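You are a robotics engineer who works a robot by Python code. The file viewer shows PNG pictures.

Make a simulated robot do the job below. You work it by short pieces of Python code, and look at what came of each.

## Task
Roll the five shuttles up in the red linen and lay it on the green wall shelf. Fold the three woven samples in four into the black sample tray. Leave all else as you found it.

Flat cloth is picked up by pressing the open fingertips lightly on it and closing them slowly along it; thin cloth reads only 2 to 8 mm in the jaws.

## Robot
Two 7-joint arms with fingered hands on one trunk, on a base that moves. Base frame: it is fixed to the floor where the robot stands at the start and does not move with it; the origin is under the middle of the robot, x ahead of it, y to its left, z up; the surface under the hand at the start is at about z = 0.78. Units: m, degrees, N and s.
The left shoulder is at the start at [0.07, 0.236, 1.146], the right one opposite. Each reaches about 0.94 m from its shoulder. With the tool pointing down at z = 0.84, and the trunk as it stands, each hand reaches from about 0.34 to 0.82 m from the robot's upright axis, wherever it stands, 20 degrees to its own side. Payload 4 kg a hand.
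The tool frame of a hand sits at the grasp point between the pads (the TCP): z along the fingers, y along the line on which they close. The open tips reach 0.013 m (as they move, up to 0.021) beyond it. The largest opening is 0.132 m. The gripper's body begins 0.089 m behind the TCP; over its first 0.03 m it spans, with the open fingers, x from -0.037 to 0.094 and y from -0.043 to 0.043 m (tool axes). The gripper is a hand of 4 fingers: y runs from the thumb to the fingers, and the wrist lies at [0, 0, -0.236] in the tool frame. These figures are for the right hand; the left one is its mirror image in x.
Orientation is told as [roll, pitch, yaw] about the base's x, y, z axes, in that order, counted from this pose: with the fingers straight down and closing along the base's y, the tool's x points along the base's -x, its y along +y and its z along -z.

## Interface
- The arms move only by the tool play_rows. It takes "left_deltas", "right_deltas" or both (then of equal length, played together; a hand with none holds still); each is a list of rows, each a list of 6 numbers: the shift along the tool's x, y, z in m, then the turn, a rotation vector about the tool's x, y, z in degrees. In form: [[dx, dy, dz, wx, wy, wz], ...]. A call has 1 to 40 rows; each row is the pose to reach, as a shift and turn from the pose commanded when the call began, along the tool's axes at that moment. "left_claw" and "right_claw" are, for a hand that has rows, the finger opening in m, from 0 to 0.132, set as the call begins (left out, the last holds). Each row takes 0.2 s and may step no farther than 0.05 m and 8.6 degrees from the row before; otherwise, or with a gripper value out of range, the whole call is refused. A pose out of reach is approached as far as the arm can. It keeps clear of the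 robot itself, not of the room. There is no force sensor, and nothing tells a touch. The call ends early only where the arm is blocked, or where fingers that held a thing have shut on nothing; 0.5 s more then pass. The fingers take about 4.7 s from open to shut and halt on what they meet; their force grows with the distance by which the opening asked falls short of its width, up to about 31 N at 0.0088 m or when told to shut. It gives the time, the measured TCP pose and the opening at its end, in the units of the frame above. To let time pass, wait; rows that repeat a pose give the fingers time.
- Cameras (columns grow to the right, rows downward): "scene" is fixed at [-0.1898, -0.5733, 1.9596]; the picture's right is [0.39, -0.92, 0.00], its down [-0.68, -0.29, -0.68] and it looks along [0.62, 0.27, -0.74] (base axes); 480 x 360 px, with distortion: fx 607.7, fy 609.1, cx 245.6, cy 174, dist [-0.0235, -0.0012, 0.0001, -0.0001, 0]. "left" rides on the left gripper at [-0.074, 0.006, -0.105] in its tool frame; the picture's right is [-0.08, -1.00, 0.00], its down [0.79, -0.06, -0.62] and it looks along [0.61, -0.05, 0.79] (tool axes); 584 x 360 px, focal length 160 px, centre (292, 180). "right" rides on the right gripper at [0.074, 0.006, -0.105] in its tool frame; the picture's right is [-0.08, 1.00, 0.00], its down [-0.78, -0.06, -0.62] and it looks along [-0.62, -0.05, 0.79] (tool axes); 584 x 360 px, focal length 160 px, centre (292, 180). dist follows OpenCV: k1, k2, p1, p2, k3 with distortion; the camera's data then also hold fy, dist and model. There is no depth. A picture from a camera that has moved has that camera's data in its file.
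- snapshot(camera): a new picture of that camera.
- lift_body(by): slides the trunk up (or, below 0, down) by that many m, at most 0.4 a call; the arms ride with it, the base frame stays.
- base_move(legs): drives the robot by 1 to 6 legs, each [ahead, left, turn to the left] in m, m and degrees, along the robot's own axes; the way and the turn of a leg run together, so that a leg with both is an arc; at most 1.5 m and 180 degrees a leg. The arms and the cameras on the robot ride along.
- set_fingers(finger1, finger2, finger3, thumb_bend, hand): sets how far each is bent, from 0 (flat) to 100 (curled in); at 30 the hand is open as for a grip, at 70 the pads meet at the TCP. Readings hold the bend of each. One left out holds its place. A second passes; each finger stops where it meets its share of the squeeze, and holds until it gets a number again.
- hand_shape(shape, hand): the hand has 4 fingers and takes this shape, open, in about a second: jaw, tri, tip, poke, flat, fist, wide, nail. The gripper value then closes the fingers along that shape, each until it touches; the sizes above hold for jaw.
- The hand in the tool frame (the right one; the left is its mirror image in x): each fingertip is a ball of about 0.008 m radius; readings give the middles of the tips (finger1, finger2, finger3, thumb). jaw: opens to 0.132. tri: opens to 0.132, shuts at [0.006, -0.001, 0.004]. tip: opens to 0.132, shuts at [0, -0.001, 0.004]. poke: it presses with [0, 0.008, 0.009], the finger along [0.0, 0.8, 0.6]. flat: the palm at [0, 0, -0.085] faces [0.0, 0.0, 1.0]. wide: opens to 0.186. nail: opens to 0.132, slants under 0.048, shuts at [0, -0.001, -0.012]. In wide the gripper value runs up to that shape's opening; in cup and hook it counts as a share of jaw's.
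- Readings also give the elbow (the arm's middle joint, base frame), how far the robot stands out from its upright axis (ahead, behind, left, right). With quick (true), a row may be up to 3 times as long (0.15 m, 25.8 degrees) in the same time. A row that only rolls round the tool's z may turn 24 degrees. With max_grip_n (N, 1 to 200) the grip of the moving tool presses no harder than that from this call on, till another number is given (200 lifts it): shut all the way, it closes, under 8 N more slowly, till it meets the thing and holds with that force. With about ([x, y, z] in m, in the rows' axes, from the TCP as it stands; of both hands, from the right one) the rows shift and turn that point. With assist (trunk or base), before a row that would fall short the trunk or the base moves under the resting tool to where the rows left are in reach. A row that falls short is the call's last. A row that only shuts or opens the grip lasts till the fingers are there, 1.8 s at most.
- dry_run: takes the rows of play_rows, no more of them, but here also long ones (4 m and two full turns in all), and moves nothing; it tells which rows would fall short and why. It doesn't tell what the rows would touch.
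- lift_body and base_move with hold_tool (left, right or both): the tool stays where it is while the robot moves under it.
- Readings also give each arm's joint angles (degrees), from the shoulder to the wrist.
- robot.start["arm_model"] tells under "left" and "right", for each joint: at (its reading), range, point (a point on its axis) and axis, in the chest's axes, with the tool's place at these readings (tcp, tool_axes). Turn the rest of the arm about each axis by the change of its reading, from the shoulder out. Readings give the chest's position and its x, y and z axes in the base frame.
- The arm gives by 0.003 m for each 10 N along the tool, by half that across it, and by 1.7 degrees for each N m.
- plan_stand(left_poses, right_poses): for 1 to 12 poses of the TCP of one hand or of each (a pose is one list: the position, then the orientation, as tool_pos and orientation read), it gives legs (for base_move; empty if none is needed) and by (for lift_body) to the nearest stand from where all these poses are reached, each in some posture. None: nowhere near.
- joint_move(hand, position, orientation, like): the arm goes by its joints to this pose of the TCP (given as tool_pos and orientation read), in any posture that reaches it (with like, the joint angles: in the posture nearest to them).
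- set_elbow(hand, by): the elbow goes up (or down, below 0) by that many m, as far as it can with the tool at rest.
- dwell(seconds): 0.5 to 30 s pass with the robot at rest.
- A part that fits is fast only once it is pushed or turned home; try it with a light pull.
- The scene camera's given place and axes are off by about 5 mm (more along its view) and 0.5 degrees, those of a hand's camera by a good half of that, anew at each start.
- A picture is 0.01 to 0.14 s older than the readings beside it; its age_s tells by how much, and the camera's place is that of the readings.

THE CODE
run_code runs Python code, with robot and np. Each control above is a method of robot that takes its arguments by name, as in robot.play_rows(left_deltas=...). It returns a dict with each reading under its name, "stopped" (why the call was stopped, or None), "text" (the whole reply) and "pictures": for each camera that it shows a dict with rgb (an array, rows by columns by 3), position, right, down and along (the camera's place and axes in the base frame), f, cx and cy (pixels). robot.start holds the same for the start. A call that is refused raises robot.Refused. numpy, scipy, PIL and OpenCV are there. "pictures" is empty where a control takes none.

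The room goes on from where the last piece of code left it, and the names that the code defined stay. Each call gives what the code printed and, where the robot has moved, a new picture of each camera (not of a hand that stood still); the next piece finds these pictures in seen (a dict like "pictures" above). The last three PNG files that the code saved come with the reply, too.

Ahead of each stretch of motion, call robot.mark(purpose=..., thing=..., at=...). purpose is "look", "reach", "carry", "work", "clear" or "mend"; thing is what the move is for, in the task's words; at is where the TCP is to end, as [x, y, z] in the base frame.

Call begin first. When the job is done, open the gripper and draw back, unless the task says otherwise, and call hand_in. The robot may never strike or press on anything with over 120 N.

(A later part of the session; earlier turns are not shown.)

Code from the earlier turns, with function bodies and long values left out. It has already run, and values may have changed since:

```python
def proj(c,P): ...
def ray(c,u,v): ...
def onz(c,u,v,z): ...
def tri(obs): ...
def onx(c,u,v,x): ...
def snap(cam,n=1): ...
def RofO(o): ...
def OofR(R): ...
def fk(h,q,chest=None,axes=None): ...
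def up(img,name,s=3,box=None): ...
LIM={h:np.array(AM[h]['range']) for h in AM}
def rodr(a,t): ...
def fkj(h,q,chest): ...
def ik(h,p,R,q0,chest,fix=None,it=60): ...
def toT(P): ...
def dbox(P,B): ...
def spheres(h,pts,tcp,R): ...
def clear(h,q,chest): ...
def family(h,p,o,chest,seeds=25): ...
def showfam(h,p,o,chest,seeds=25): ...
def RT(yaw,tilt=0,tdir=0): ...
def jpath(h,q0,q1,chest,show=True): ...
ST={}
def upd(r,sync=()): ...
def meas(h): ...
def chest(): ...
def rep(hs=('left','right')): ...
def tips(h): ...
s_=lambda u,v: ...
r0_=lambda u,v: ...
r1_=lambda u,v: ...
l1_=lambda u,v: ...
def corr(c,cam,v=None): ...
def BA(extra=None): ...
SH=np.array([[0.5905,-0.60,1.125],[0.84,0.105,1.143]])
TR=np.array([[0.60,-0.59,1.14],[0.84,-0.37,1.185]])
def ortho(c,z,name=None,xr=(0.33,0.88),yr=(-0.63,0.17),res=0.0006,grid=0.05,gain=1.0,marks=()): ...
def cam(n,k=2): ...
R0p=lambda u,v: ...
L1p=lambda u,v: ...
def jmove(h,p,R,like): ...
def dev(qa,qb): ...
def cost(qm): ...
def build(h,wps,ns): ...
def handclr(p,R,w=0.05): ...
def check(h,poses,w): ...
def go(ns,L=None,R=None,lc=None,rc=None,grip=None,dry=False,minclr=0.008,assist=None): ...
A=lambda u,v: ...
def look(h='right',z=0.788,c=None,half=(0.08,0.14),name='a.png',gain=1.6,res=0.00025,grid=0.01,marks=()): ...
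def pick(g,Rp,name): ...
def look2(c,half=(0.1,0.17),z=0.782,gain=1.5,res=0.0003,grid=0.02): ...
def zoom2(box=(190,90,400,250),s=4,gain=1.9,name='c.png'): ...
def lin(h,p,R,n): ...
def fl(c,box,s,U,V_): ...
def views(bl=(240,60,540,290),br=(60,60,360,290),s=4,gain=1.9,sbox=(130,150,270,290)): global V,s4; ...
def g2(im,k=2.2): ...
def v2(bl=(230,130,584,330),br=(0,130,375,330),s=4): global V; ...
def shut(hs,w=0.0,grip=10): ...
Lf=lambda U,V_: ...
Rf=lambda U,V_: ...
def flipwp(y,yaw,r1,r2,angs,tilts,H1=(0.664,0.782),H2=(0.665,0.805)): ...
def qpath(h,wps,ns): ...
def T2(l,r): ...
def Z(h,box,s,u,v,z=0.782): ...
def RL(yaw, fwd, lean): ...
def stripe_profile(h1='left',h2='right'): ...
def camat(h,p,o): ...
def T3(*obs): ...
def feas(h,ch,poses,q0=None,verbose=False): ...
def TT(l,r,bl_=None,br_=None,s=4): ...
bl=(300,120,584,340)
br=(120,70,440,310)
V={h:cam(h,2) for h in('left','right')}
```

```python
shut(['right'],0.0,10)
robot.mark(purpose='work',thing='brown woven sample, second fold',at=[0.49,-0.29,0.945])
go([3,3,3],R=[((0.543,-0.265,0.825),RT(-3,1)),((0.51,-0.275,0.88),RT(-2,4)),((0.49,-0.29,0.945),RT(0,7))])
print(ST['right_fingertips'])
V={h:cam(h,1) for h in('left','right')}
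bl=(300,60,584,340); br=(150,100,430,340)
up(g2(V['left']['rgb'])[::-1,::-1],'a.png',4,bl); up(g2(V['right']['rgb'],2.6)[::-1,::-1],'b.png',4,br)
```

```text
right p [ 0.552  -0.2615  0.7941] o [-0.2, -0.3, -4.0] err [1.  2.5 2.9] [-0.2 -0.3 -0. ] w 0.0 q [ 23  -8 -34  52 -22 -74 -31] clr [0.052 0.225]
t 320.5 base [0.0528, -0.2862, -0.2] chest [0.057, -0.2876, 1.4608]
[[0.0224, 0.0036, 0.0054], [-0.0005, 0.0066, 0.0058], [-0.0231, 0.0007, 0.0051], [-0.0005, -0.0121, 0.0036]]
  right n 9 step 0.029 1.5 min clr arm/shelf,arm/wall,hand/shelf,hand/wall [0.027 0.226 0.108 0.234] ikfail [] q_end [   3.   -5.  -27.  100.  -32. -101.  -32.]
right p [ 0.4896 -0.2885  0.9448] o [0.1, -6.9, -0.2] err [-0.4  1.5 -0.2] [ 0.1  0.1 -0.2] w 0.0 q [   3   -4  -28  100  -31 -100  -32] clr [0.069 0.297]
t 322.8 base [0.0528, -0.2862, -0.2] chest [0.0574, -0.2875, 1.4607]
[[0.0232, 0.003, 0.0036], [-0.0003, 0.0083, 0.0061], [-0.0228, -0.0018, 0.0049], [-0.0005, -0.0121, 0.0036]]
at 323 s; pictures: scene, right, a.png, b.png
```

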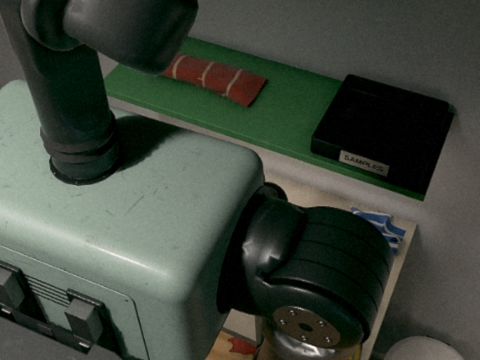

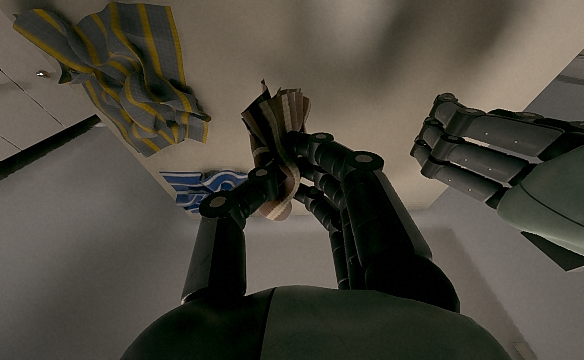

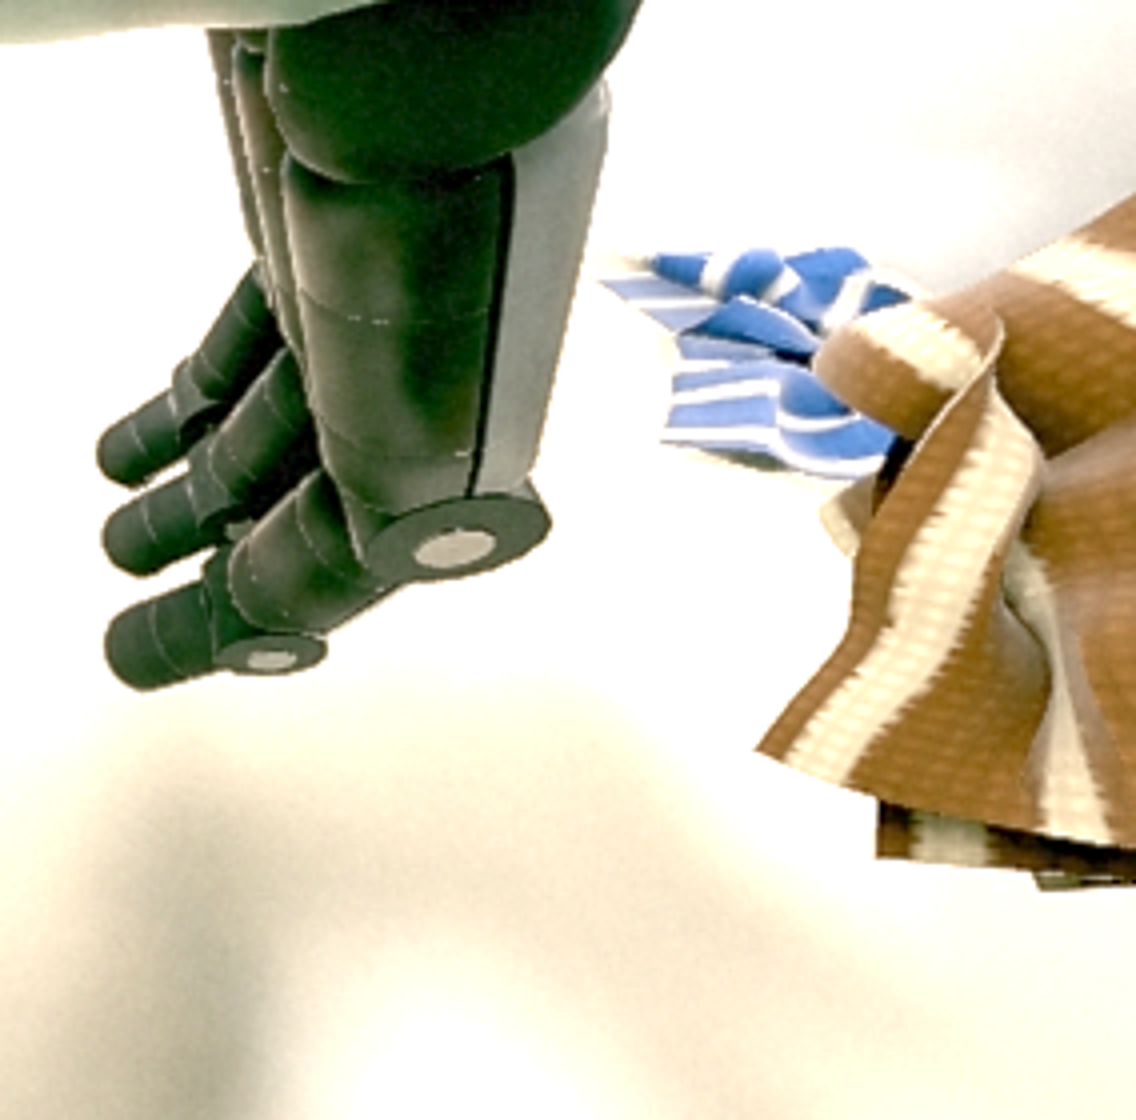

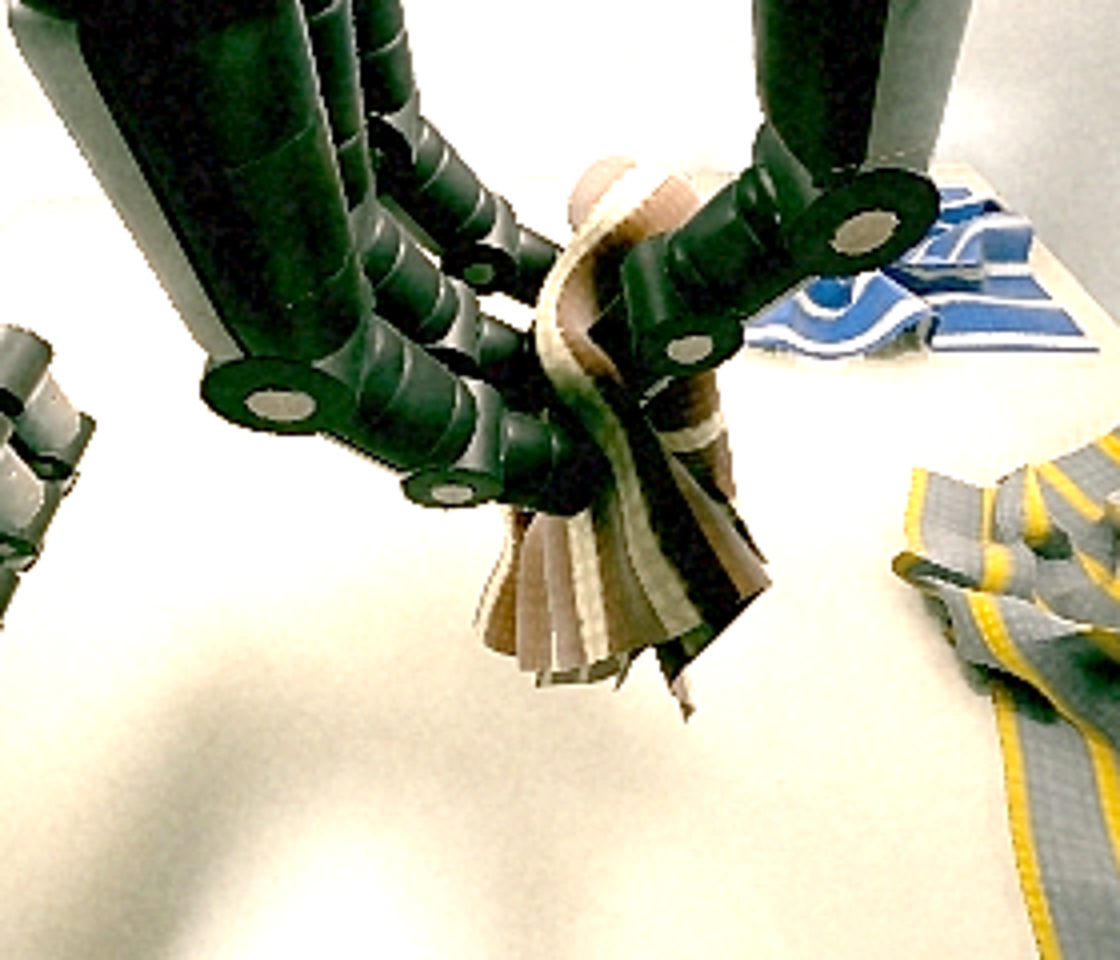

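```python
print(LIM['right'].T); print('shoulder',fkj('right',np.array(ST['right_joint angles']),chest())[0].round(3))
V={h:cam(h,2) for h in('left','right')}
up(g2(V['left']['rgb'],1.8)[::-1,::-1],'a.png',4,bl); up(g2(V['right']['rgb'],2.8)[::-1,::-1],'b.png',4,br)
def mintilt(h,p,yaw,ch,q0,tdir=0):
    out=[]
    for t in range(0,91,5):
        q,ok=ik(h,np.array(p),RT(yaw,t,tdir),q0,np.array(ch),it=120)
        if ok: out.append(t)
    return (min(out),max(out)) if out else None
q0=np.array([10,15,-30,125,10,-100,20.])
for bx in(0.057,0.0,-0.05,-0.10):
    ch=(bx,-0.2875,1.46)
    print(bx,[ (p,mintilt('right',p,-90,ch,q0)) for p in [(0.49,-0.45,1.15),(0.50,-0.48,1.22),(0.52,-0.48,1.30),(0.60,-0.48,1.31),(0.73,-0.48,1.28),(0.66,-0.48,1.20)]])
```

```text
[[ -66.  -23. -147.    2.  -84. -115. -172.]
 [ 170.  147.  147.  144.   84.  115.  172.]]
shoulder [[ 0.124 -0.448  1.462]
 [ 0.124 -0.521  1.462]
 [ 0.13  -0.513  1.358]
 [ 0.173 -0.481  1.119]
 [ 0.42  -0.353  1.162]
 [ 0.459 -0.287  1.181]
 [ 0.466 -0.287  1.127]]
0.057 [((0.49, -0.45, 1.15), (30, 70)), ((0.5, -0.48, 1.22), None), ((0.52, -0.48, 1.3), None), ((0.6, -0.48, 1.31), (50, 90)), ((0.73, -0.48, 1.28), (30, 90)), ((0.66, -0.48, 1.2), (30, 90))]
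0.0 [((0.49, -0.45, 1.15), (25, 90)), ((0.5, -0.48, 1.22), (40, 90)), ((0.52, -0.48, 1.3), None), ((0.6, -0.48, 1.31), (45, 90)), ((0.73, -0.48, 1.28), (0, 90)), ((0.66, -0.48, 1.2), (20, 90))]
-0.05 [((0.49, -0.45, 1.15), (25, 90)), ((0.5, -0.48, 1.22), (35, 90)), ((0.52, -0.48, 1.3), (45, 90)), ((0.6, -0.48, 1.31), (40, 90)), ((0.73, -0.48, 1.28), (5, 90)), ((0.66, -0.48, 1.2), (10, 90))]
-0.1 [((0.49, -0.45, 1.15), (20, 90)), ((0.5, -0.48, 1.22), (30, 90)), ((0.52, -0.48, 1.3), (40, 90)), ((0.6, -0.48, 1.31), (30, 90)), ((0.73, -0.48, 1.28), (15, 90)), ((0.66, -0.48, 1.2), (0, 90))]
at 324 s; pictures: a.png, b.png
```

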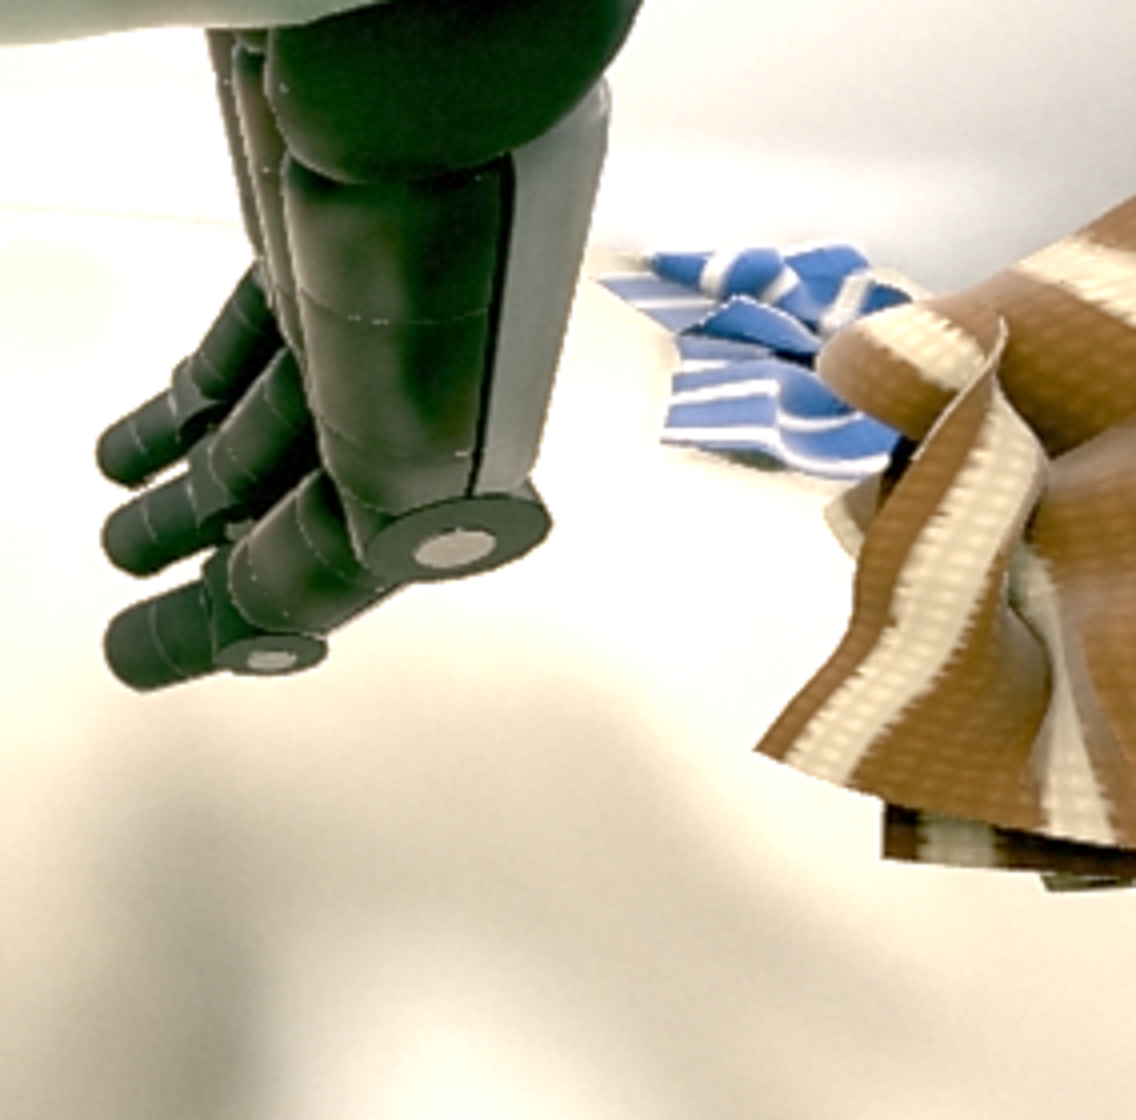

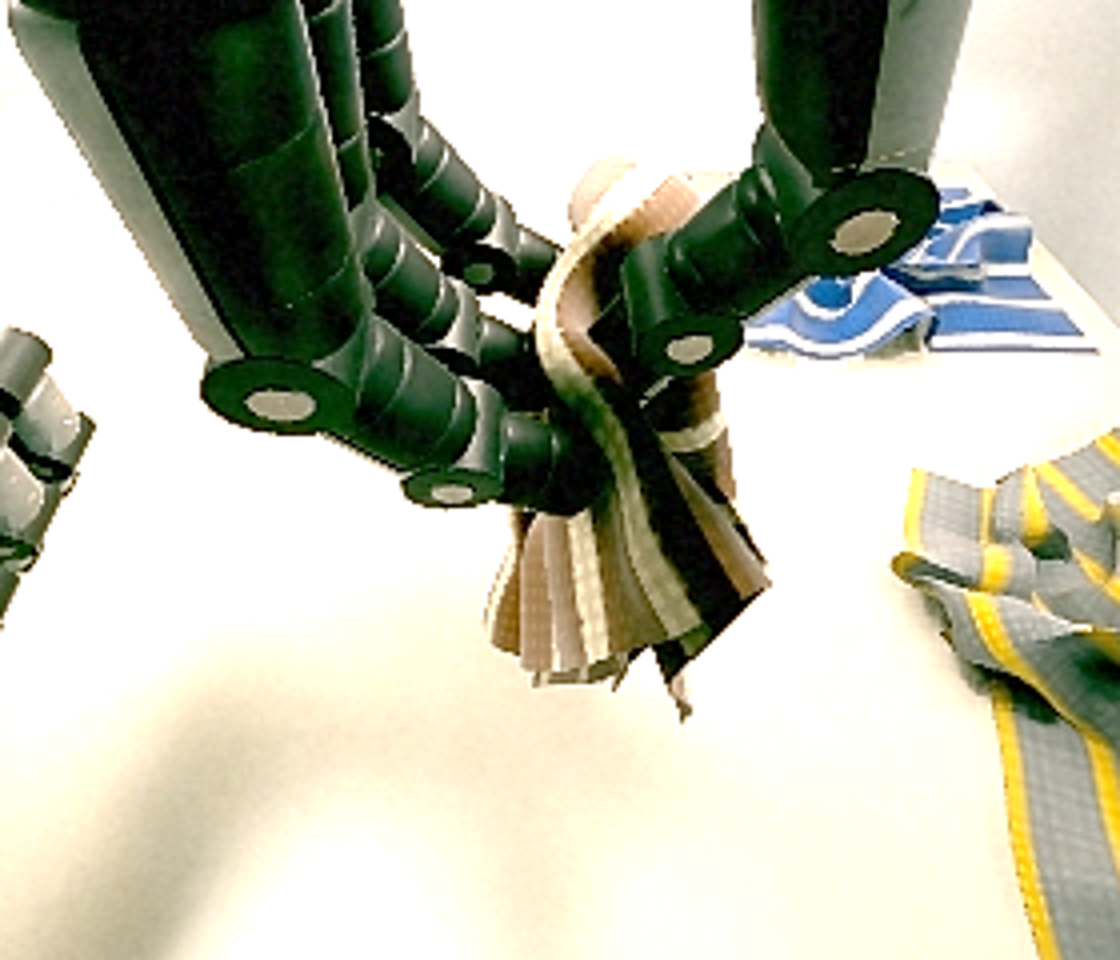

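```python
print(TT((758,750),(487,625),bl,br),TT((885,858),(533,685),bl,br))
ch=chest()
for y in(-0.30,-0.33,-0.36):
    print(y,[ (p,mintilt('right',p,-90,ch,q0)) for p in [(0.49,y,1.12),(0.51,y,1.20),(0.53,y,1.26),(0.58,y,1.29),(0.65,y,1.31)]])
Rw=[((0.485,-0.31,1.05),RT(-45,17)),((0.50,-0.32,1.16),RT(-80,33)),((0.54,-0.32,1.265),RT(-90,50)),((0.63,-0.36,1.305),RT(-90,50)),((0.73,-0.48,1.30),RT(-90,45))]
ns=[6,5,4,3,5]
print(go(ns,R=Rw,dry=True))
qpath('right',Rw,ns)
```

```text
(array([ 0.4816, -0.2615,  0.8299]), 0.0012) (array([ 0.4632, -0.2752,  0.8271]), 0.0005)
-0.3 [((0.49, -0.3, 1.12), (25, 65)), ((0.51, -0.3, 1.2), (45, 65)), ((0.53, -0.3, 1.26), (60, 70)), ((0.58, -0.3, 1.29), (55, 85)), ((0.65, -0.3, 1.31), (45, 90))]
-0.33 [((0.49, -0.33, 1.12), (25, 65)), ((0.51, -0.33, 1.2), (45, 70)), ((0.53, -0.33, 1.26), (55, 75)), ((0.58, -0.33, 1.29), (50, 85)), ((0.65, -0.33, 1.31), (45, 90))]
-0.36 [((0.49, -0.36, 1.12), (25, 70)), ((0.51, -0.36, 1.2), (40, 70)), ((0.53, -0.36, 1.26), None), ((0.58, -0.36, 1.29), (50, 90)), ((0.65, -0.36, 1.31), (45, 90))]
  right n 23 step 0.041 10.1 min clr arm/shelf,arm/wall,hand/shelf,hand/wall [0.068 0.101 0.052 0.06 ] ikfail [10, 11, 12, 13, 14, 15] q_end [  34.    4.  -11.  113.    9. -102.    3.]
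False
[   3.   -4.  -27.  101.  -31. -101.  -31.] elbow [ 0.17 -0.48  1.12] wrist [ 0.46 -0.29  1.18] [0.068 0.297] True
[   2.   -4.  -28.  105.  -28. -102.  -26.] elbow [ 0.17 -0.49  1.12] wrist [ 0.45 -0.3   1.2 ] [0.069 0.299] True
[   2.   -3.  -29.  109.  -25. -103.  -20.] elbow [ 0.16 -0.49  1.11] wrist [ 0.44 -0.3   1.22] [0.072 0.303] True
[   2.   -1.  -31.  113.  -22. -105.  -12.] elbow [ 0.16 -0.5   1.11] wrist [ 0.43 -0.31  1.24] [0.072 0.307] True
[   3.    1.  -33.  117.  -19. -107.   -3.] elbow [ 0.17 -0.51  1.11] wrist [ 0.42 -0.31  1.26] [0.073 0.312] True
[   4.    2.  -35.  120.  -17. -109.    6.] elbow [ 0.17 -0.52  1.11] wrist [ 0.42 -0.31  1.28] [0.076 0.315] True
[   5.    4.  -36.  123.  -15. -111.   14.] elbow [ 0.18 -0.53  1.12] wrist [ 0.41 -0.31  1.29] [0.079 0.318] True
[   7.    5.  -38.  126.  -14. -112.   22.] elbow [ 0.19 -0.54  1.12] wrist [ 0.4  -0.32  1.31] [0.084 0.32 ] True
[   9.    7.  -40.  129.  -13. -112.   31.] elbow [ 0.2  -0.55  1.12] wrist [ 0.39 -0.32  1.33] [0.092 0.321] True
[  12.    9.  -42.  132.  -13. -113.   40.] elbow [ 0.22 -0.55  1.13] wrist [ 0.38 -0.32  1.34] [0.101 0.322] True
[  21.   16.  -51.  134.    0. -114.   43.] elbow [ 0.26 -0.59  1.15] wrist [ 0.37 -0.32  1.36] [0.109 0.322] False
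[  25.   18.  -54.  136.    0. -114.   50.] elbow [ 0.29 -0.6   1.16] wrist [ 0.36 -0.32  1.37] [0.117 0.322] False
[  31.   20.  -58.  138.    0. -114.   56.] elbow [ 0.31 -0.62  1.18] wrist [ 0.35 -0.32  1.39] [0.127 0.32 ] False
[  36.   21.  -60.  139.    0. -114.   61.] elbow [ 0.33 -0.62  1.2 ] wrist [ 0.35 -0.32  1.4 ] [0.135 0.313] False
[  38.   20.  -58.  138.    0. -114.   60.] elbow [ 0.34 -0.62  1.2 ] wrist [ 0.36 -0.32  1.41] [0.139 0.301] False
[  37.   17.  -51.  136.    0. -114.   53.] elbow [ 0.34 -0.6   1.2 ] wrist [ 0.38 -0.33  1.43] [0.14  0.277] False
[  37.   15.  -45.  132.    3. -112.   44.] elbow [ 0.35 -0.59  1.2 ] wrist [ 0.42 -0.34  1.45] [0.138 0.242] True
[  36.   14.  -39.  129.    5. -109.   37.] elbow [ 0.35 -0.59  1.2 ] wrist [ 0.45 -0.36  1.46] [0.135 0.211] True
[  34.   13.  -33.  126.    7. -106.   29.] elbow [ 0.34 -0.58  1.19] wrist [ 0.48 -0.38  1.46] [0.133 0.184] True
[  33.   10.  -26.  122.    8. -104.   19.] elbow [ 0.34 -0.57  1.19] wrist [ 0.51 -0.41  1.46] [0.133 0.155] True
[  32.    7.  -18.  118.    9. -103.   11.] elbow [ 0.34 -0.55  1.18] wrist [ 0.53 -0.45  1.46] [0.133 0.128] True
[  33.    5.  -13.  115.    9. -102.    5.] elbow [ 0.34 -0.54  1.19] wrist [ 0.55 -0.47  1.47] [0.134 0.109] True
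[  34.    4.  -11.  113.    9. -102.    3.] elbow [ 0.34 -0.54  1.19] wrist [ 0.56 -0.48  1.47] [0.134 0.101] True
at 324 s; pictures: scene
```

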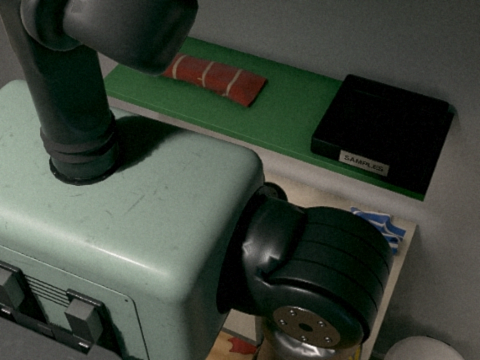

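```python
Rw=[((0.485,-0.305,1.05),RT(-45,18)),((0.495,-0.31,1.17),RT(-80,40)),((0.53,-0.31,1.275),RT(-90,58)),((0.62,-0.345,1.318),RT(-91,54)),((0.72,-0.478,1.315),RT(-92,45))]
ns=[8,6,4,3,5]
if go(ns,R=Rw,dry=True):
    robot.mark(purpose='carry',thing='brown woven sample, to the black sample tray',at=[0.72,-0.478,1.315])
    go(ns,R=Rw)
    print(ST['right_fingertips'])
    S=cam('scene',1); up(g2(S['rgb'],1.6),'s.png',5,(280,20,480,220))
    V['right']=cam('right',1); up(g2(V['right']['rgb'],2.6),'b.png',2.2)
```

```text
right n 26 step 0.043 7.8 min clr arm/shelf,arm/wall,hand/shelf,hand/wall [0.068 0.112 0.054 0.071] ikfail [16, 17] q_end [  37.    9.  -18.  115.   24. -105.   -2.]
  right n 26 step 0.043 7.8 min clr arm/shelf,arm/wall,hand/shelf,hand/wall [0.068 0.112 0.054 0.071] ikfail [16, 17] q_end [  37.    9.  -18.  115.   24. -105.   -2.]
right p [ 0.7193 -0.476   1.3152] o [45.0, 1.4, -91.2] err [-0.7  2.   0.2] [-0.  -0.   0.2] w 0.0 q [  36    9  -18  116   22 -106    0] clr [0.151 0.115]
t 329.3 base [0.0528, -0.2862, -0.2] chest [0.0583, -0.2885, 1.4601]
[[0.0232, 0.003, 0.0036], [0.0, 0.0076, 0.0068], [-0.023, -0.002, 0.0054], [0.0006, -0.011, 0.004]]
at 329 s; pictures: scene, right, s.png, b.png
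```

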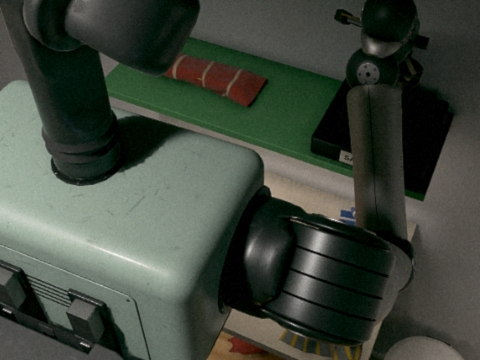

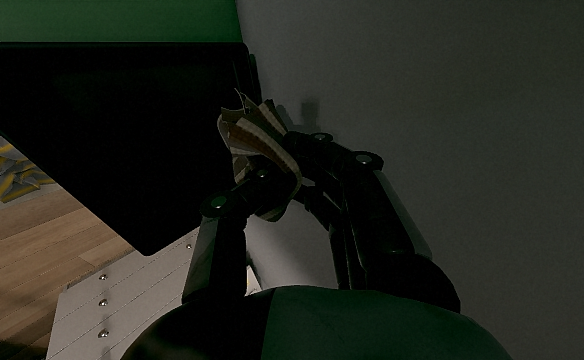

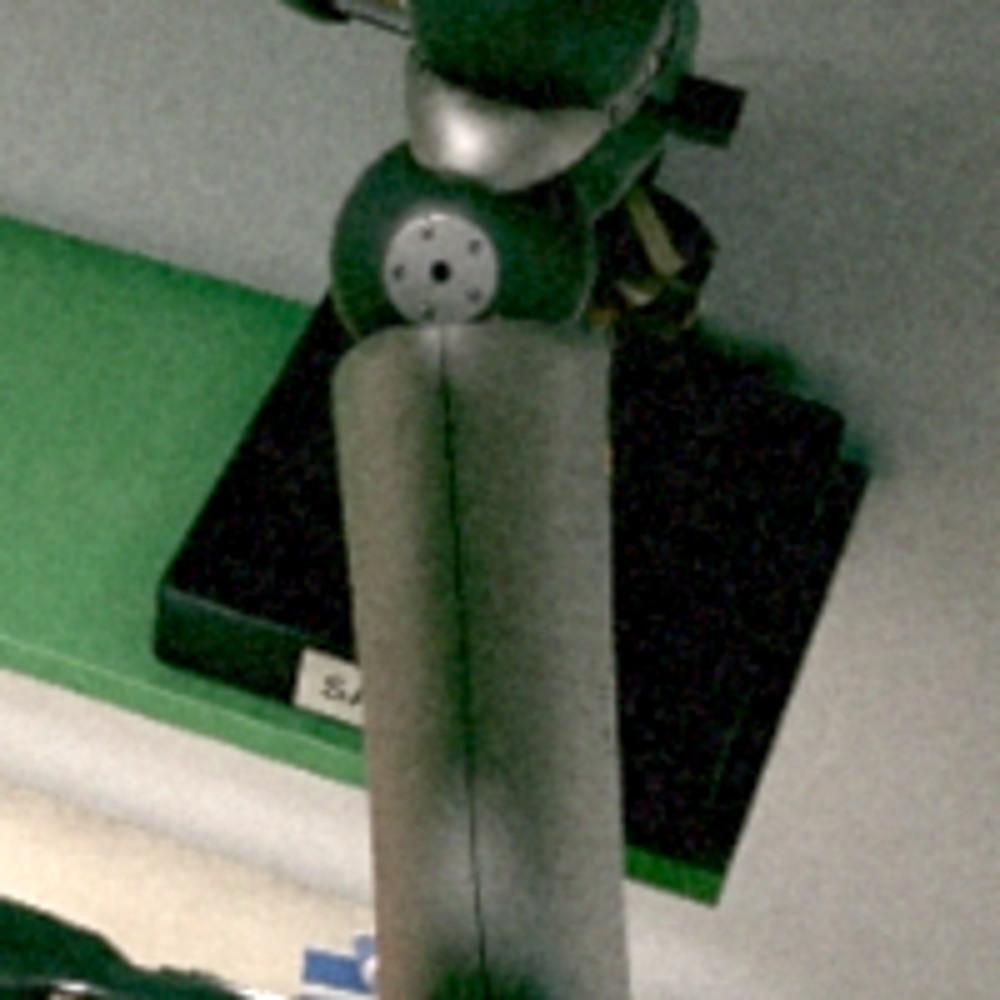

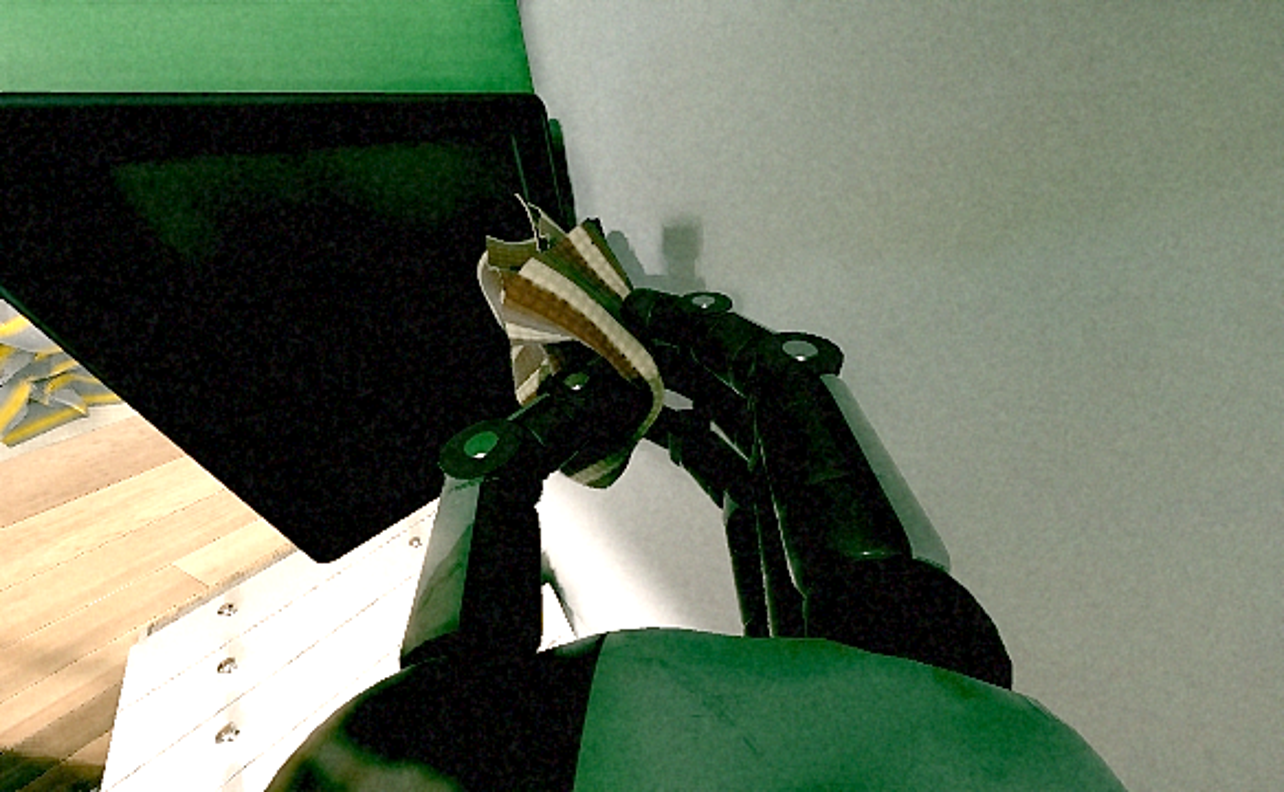

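```python
c=cam('right',4); V['right']=c
def onsph(c,u,v,p,rad):
    d=ray(c,u,v); o=c['position']-p; b=o@d; disc=b*b-(o@o-rad*rad); return (c['position']+(-b+np.sqrt(max(disc,0)))*d).round(3)
p=meas('right')[0]
for u,v in [(234,89),(272,99),(221,108),(245,94)]: print(onsph(c,u,v,p,0.122))
print('rim',[onz(c,u/2.2,v/2.2,1.183).round(3) for u,v in [(10,93),(540,96),(325,563),(3,300),(435,500)]])
up(g2(c['rgb'],5.0),'b.png',4,(100,20,360,270))
```

```text
[ 0.742 -0.423  1.208]
[ 0.784 -0.441  1.218]
[ 0.725 -0.439  1.199]
[ 0.754 -0.43   1.208]
rim [array([ 0.618, -0.376,  1.183]), array([ 0.786, -0.384,  1.183]), array([ 0.578, -0.576,  1.183]), array([ 0.582, -0.422,  1.183]), array([ 0.638, -0.581,  1.183])]
at 329 s; pictures: b.png
```

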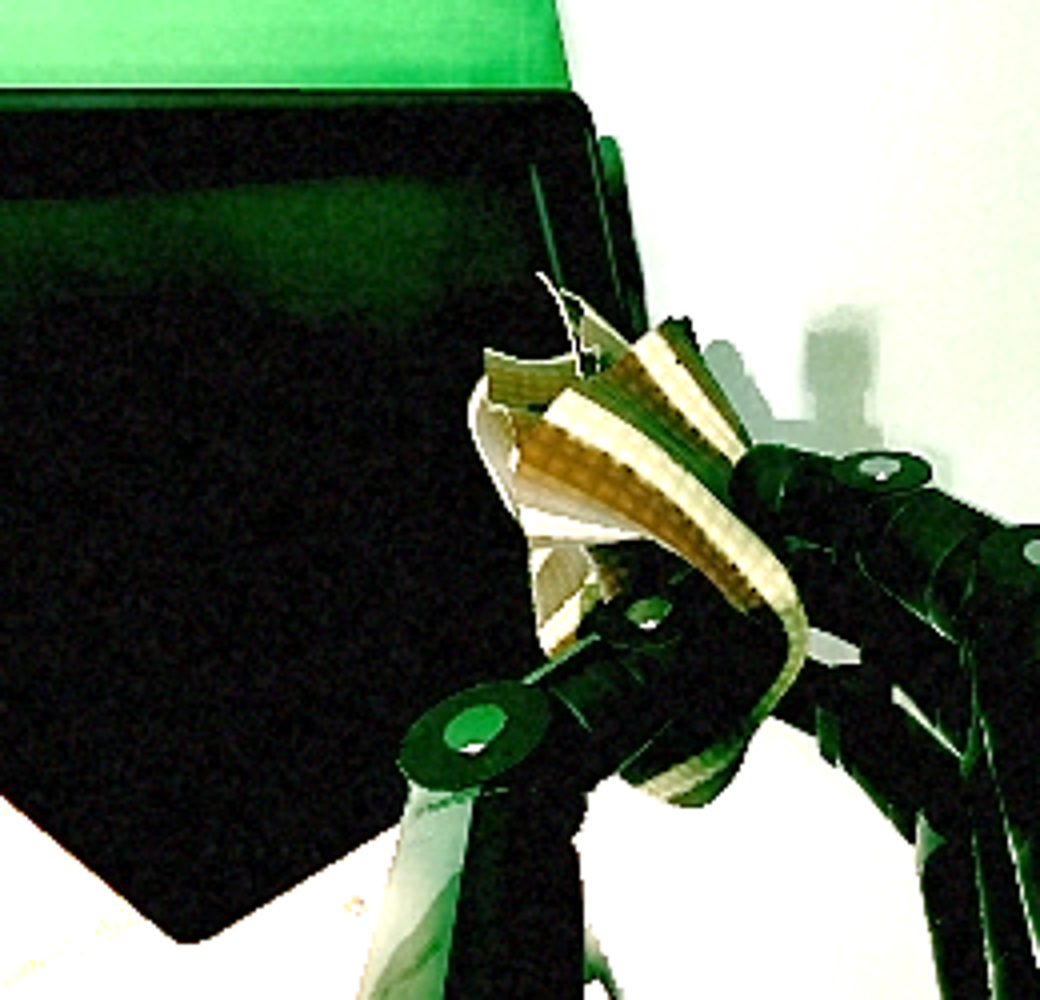

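```python
print(TR,SH)
Rw=[((0.70,-0.479,1.265),RT(-92,45)),((0.665,-0.479,1.232),RT(-92,45)),((0.640,-0.478,1.212),RT(-92,45))]
ns=[3,3,3]
if go(ns,R=Rw,dry=True,minclr=0.0):
    robot.mark(purpose='carry',thing='brown woven sample, into the black sample tray',at=[0.64,-0.478,1.212])
    go(ns,R=Rw,minclr=0.0)
    c=cam('right',3); V['right']=c; up(g2(c['rgb'],4.0),'b.png',3.5,(100,0,420,280))
    S=cam('scene',2); up(g2(S['rgb'],2.0),'s.png',5,(280,20,480,220))
```

```text
[[ 0.6   -0.59   1.14 ]
 [ 0.84  -0.37   1.185]] [[ 0.5905 -0.6     1.125 ]
 [ 0.84    0.105   1.143 ]]
  right n 9 step 0.023 0.0 min clr arm/shelf,arm/wall,hand/shelf,hand/wall [0.046 0.115 0.004 0.074] ikfail [] q_end [ 16.  16. -22. 129.  24. -97.   6.]
  right n 9 step 0.023 0.0 min clr arm/shelf,arm/wall,hand/shelf,hand/wall [0.046 0.115 0.004 0.074] ikfail [] q_end [ 16.  16. -22. 129.  24. -97.   6.]
right p [ 0.6391 -0.4764  1.2122] o [45.1, 1.2, -91.2] err [-0.9  1.6  0.2] [-0.2 -0.1  0.2] w 0.0 q [ 15  17 -22 130  23 -96   6] clr [0.05  0.195]
t 332.0 base [0.0528, -0.2862, -0.2] chest [0.0577, -0.2887, 1.46]
at 332 s; pictures: scene, right, b.png, s.png
```

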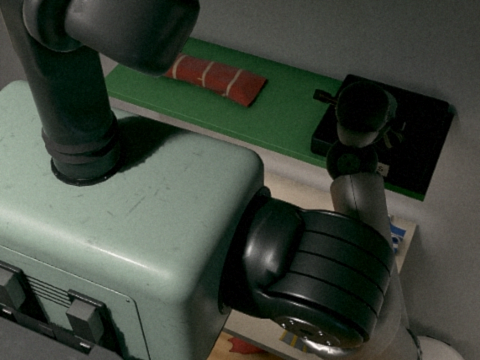

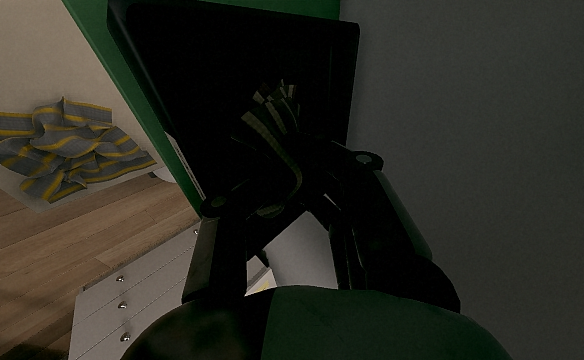

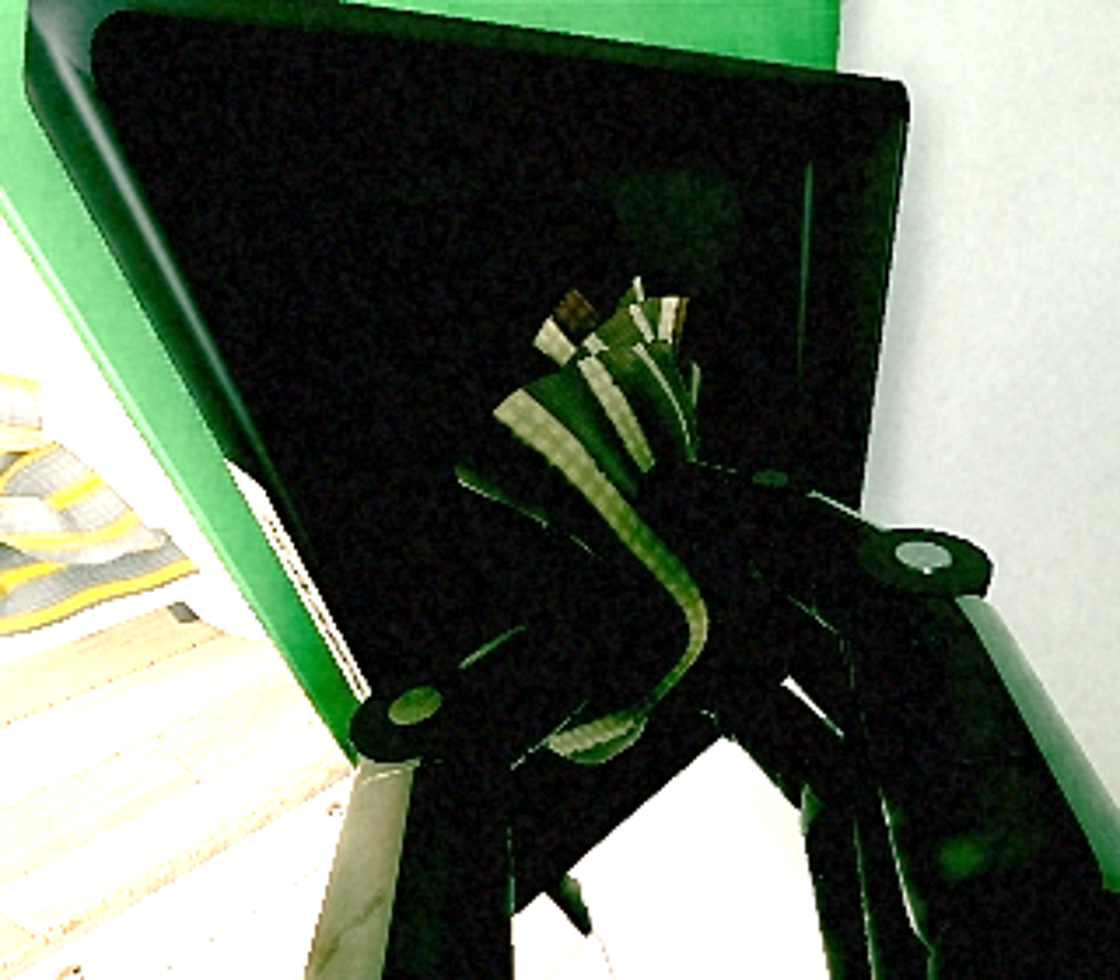

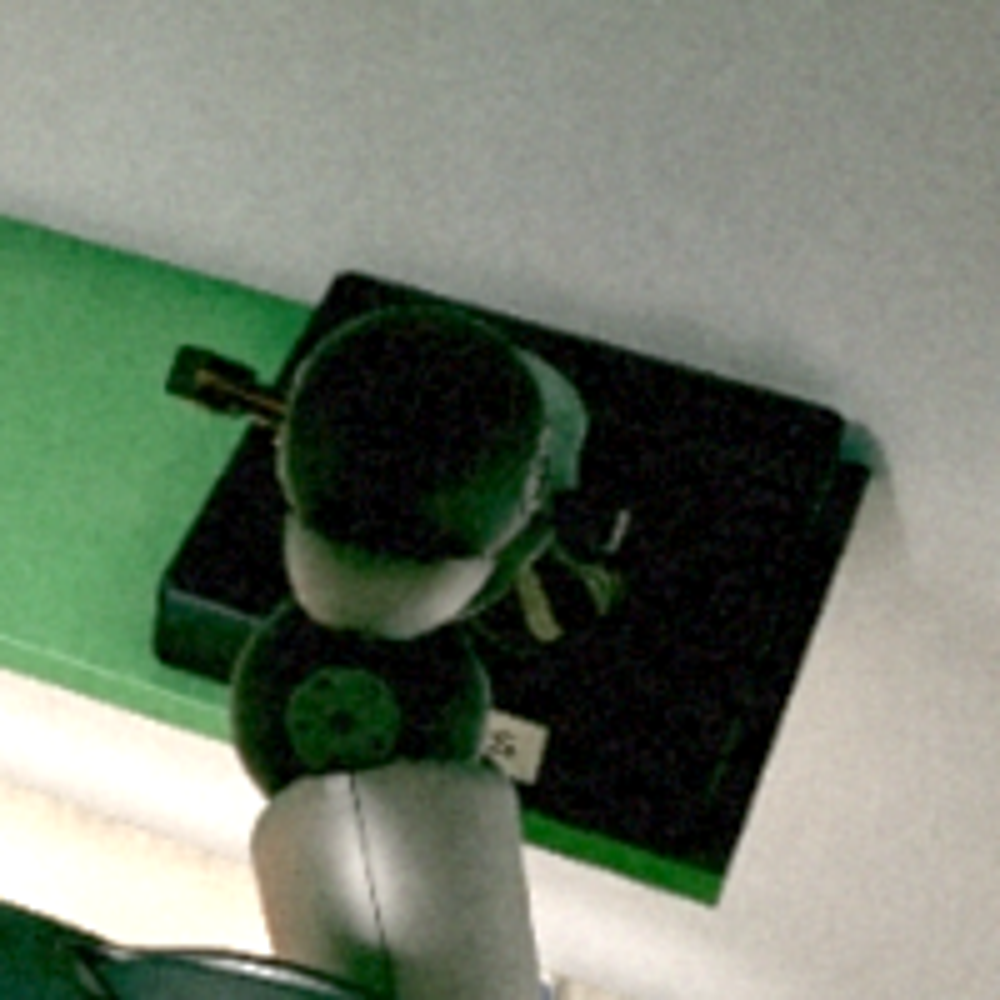

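```python
c=cam('right',12); V['right']=c
im=np.asarray(c['rgb']); 
up(255*np.clip(im/60,0,1)**0.6,'b.png',5,(180,50,380,240))
for u,v in [(638,280),(688,300),(572,290),(535,345)]: print(onz(c,100+u/3.5,v/3.5,1.152).round(3))
print('rim inner',[onz(c,100+u/3.5,v/3.5,1.183).round(3) for u,v in [(95,50),(270,440),(895,100)]],'floor far',[onz(c,100+u/3.5,v/3.5,1.148).round(3) for u,v in [(810,165),(800,380)]])
print(tips('right').round(3))
```

```text
[ 0.692 -0.42   1.152]
[ 0.711 -0.428  1.152]
[ 0.668 -0.418  1.152]
[ 0.654 -0.428  1.152]
rim inner [array([ 0.588, -0.382,  1.183]), array([ 0.584, -0.425,  1.183]), array([ 0.77 , -0.388,  1.183])] floor far [array([ 0.781, -0.399,  1.148]), array([ 0.779, -0.469,  1.148])]
[[ 0.644 -0.453  1.212]
 [ 0.649 -0.477  1.213]
 [ 0.641 -0.499  1.206]
 [ 0.634 -0.475  1.202]]
at 332 s; pictures: b.png
```

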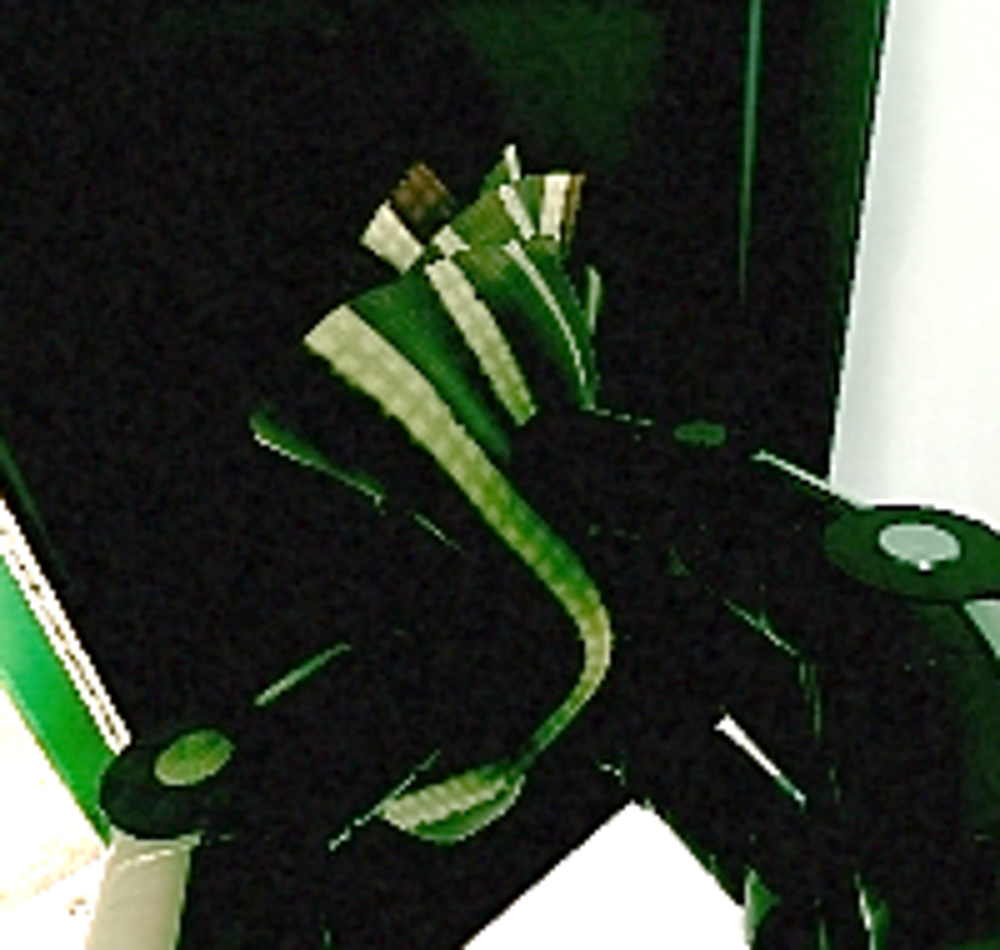

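```python
def ony(c,u,v,y):
    d=ray(c,u,v); t=(y-c['position'][1])/d[1]; return (c['position']+t*d).round(3)
print(c['position'].round(3))
p=meas('right')[0]
pts={'s5':(325,325),'s6':(255,425),'s4':(440,265),'s3':(512,245),'s2':(505,190),'s1':(560,178),'x1':(375,222),'x2':(420,165),'x3':(450,232),'x4':(512,148),'x5':(592,270)}
for k,(U,V_) in pts.items():
    u,v=180+U/5,50+V_/5
    print(k,[ (onz(c,u,v,z).round(3).tolist(), round(float(np.linalg.norm(onz(c,u,v,z)-p)),3)) for z in(1.15,1.17,1.19)])
S=cam('scene',10); up(255*np.clip(np.asarray(S['rgb'])/70,0,1)**0.6,'s.png',10,(350,90,440,180))
for U,V_ in [(620,515),(600,590),(548,635)]:
    print(onz(S,280+U/5,20+V_/5,1.155).round(3),onz(S,280+U/5,20+V_/5,1.19).round(3))
```

```text
[ 0.568 -0.402  1.29 ]
s5 [([0.643, -0.44, 1.15], 0.072), ([0.632, -0.434, 1.17], 0.06), ([0.622, -0.429, 1.19], 0.055)]
s6 [([0.624, -0.452, 1.15], 0.069), ([0.616, -0.445, 1.17], 0.058), ([0.608, -0.438, 1.19], 0.054)]
s4 [([0.671, -0.436, 1.15], 0.081), ([0.656, -0.431, 1.17], 0.064), ([0.642, -0.426, 1.19], 0.055)]
s3 [([0.69, -0.437, 1.15], 0.09), ([0.673, -0.432, 1.17], 0.07), ([0.655, -0.427, 1.19], 0.057)]
s2 [([0.69, -0.427, 1.15], 0.095), ([0.673, -0.423, 1.17], 0.076), ([0.656, -0.419, 1.19], 0.063)]
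s1 [([0.706, -0.427, 1.15], 0.104), ([0.687, -0.423, 1.17], 0.083), ([0.667, -0.42, 1.19], 0.067)]
x1 [([0.658, -0.426, 1.15], 0.082), ([0.645, -0.422, 1.17], 0.069), ([0.633, -0.419, 1.19], 0.062)]
x2 [([0.671, -0.419, 1.15], 0.09), ([0.656, -0.416, 1.17], 0.075), ([0.641, -0.414, 1.19], 0.066)]
x3 [([0.675, -0.431, 1.15], 0.085), ([0.66, -0.427, 1.17], 0.068), ([0.644, -0.423, 1.19], 0.058)]
x4 [([0.694, -0.42, 1.15], 0.1), ([0.676, -0.417, 1.17], 0.081), ([0.658, -0.415, 1.19], 0.068)]
x5 [([0.714, -0.447, 1.15], 0.102), ([0.693, -0.441, 1.17], 0.077), ([0.672, -0.434, 1.19], 0.058)]
[ 0.728 -0.518  1.155] [ 0.688 -0.52   1.19 ]
[ 0.684 -0.521  1.155] [ 0.646 -0.523  1.19 ]
[ 0.652 -0.509  1.155] [ 0.615 -0.511  1.19 ]
at 332 s; pictures: s.png
```

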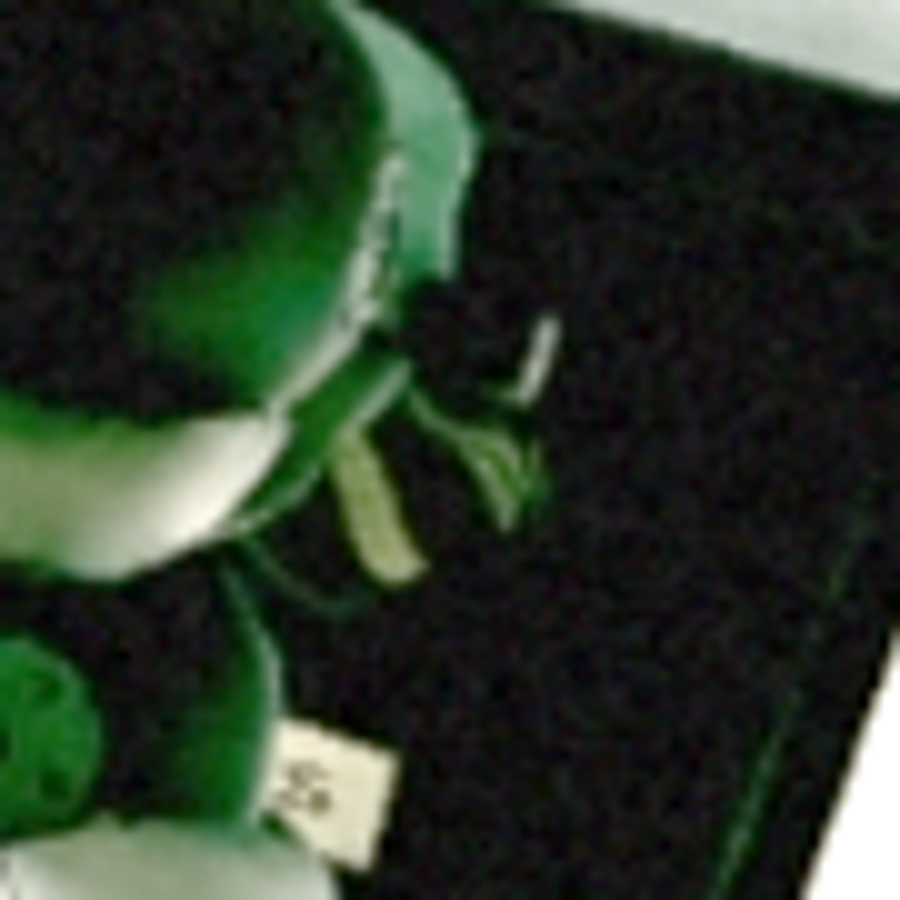

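```python
Rw=[((0.648,-0.478,1.220),RT(-92,45)),((0.638,-0.478,1.240),RT(-92,46)),((0.60,-0.478,1.285),RT(-92,52))]
ns=[4,2,3]
if go(ns,R=Rw,rc=0.042,dry=True,minclr=0.0):
    robot.mark(purpose='clear',thing='brown woven sample',at=[0.60,-0.478,1.285])
    go(ns,R=Rw,rc=0.042,minclr=0.0)
    c=cam('right',6); V['right']=c; up(255*np.clip(np.asarray(c['rgb'])/90,0,1)**0.6,'b.png',4,(120,0,400,240))
    S=cam('scene',6); up(255*np.clip(np.asarray(S['rgb'])/110,0,1)**0.6,'s.png',6,(300,50,470,210))
```

```text
right n 9 step 0.025 2.7 min clr arm/shelf,arm/wall,hand/shelf,hand/wall [0.046 0.184 0.    0.128] ikfail [] q_end [  19.   23.  -24.  142.   21. -103.   15.]
  right n 9 step 0.025 2.7 min clr arm/shelf,arm/wall,hand/shelf,hand/wall [0.046 0.184 0.    0.128] ikfail [] q_end [  19.   23.  -24.  142.   21. -103.   15.]
right p [ 0.5985 -0.4763  1.285 ] o [52.0, 1.2, -91.1] err [-1.5  1.7  0. ] [-0.4 -0.   0.1] w 0.0421 q [  19   25  -26  142   21 -102   16] clr [0.124 0.243]
t 334.3 base [0.0528, -0.2862, -0.2] chest [0.0576, -0.289, 1.4603]
at 334 s; pictures: scene, right, b.png, s.png
```

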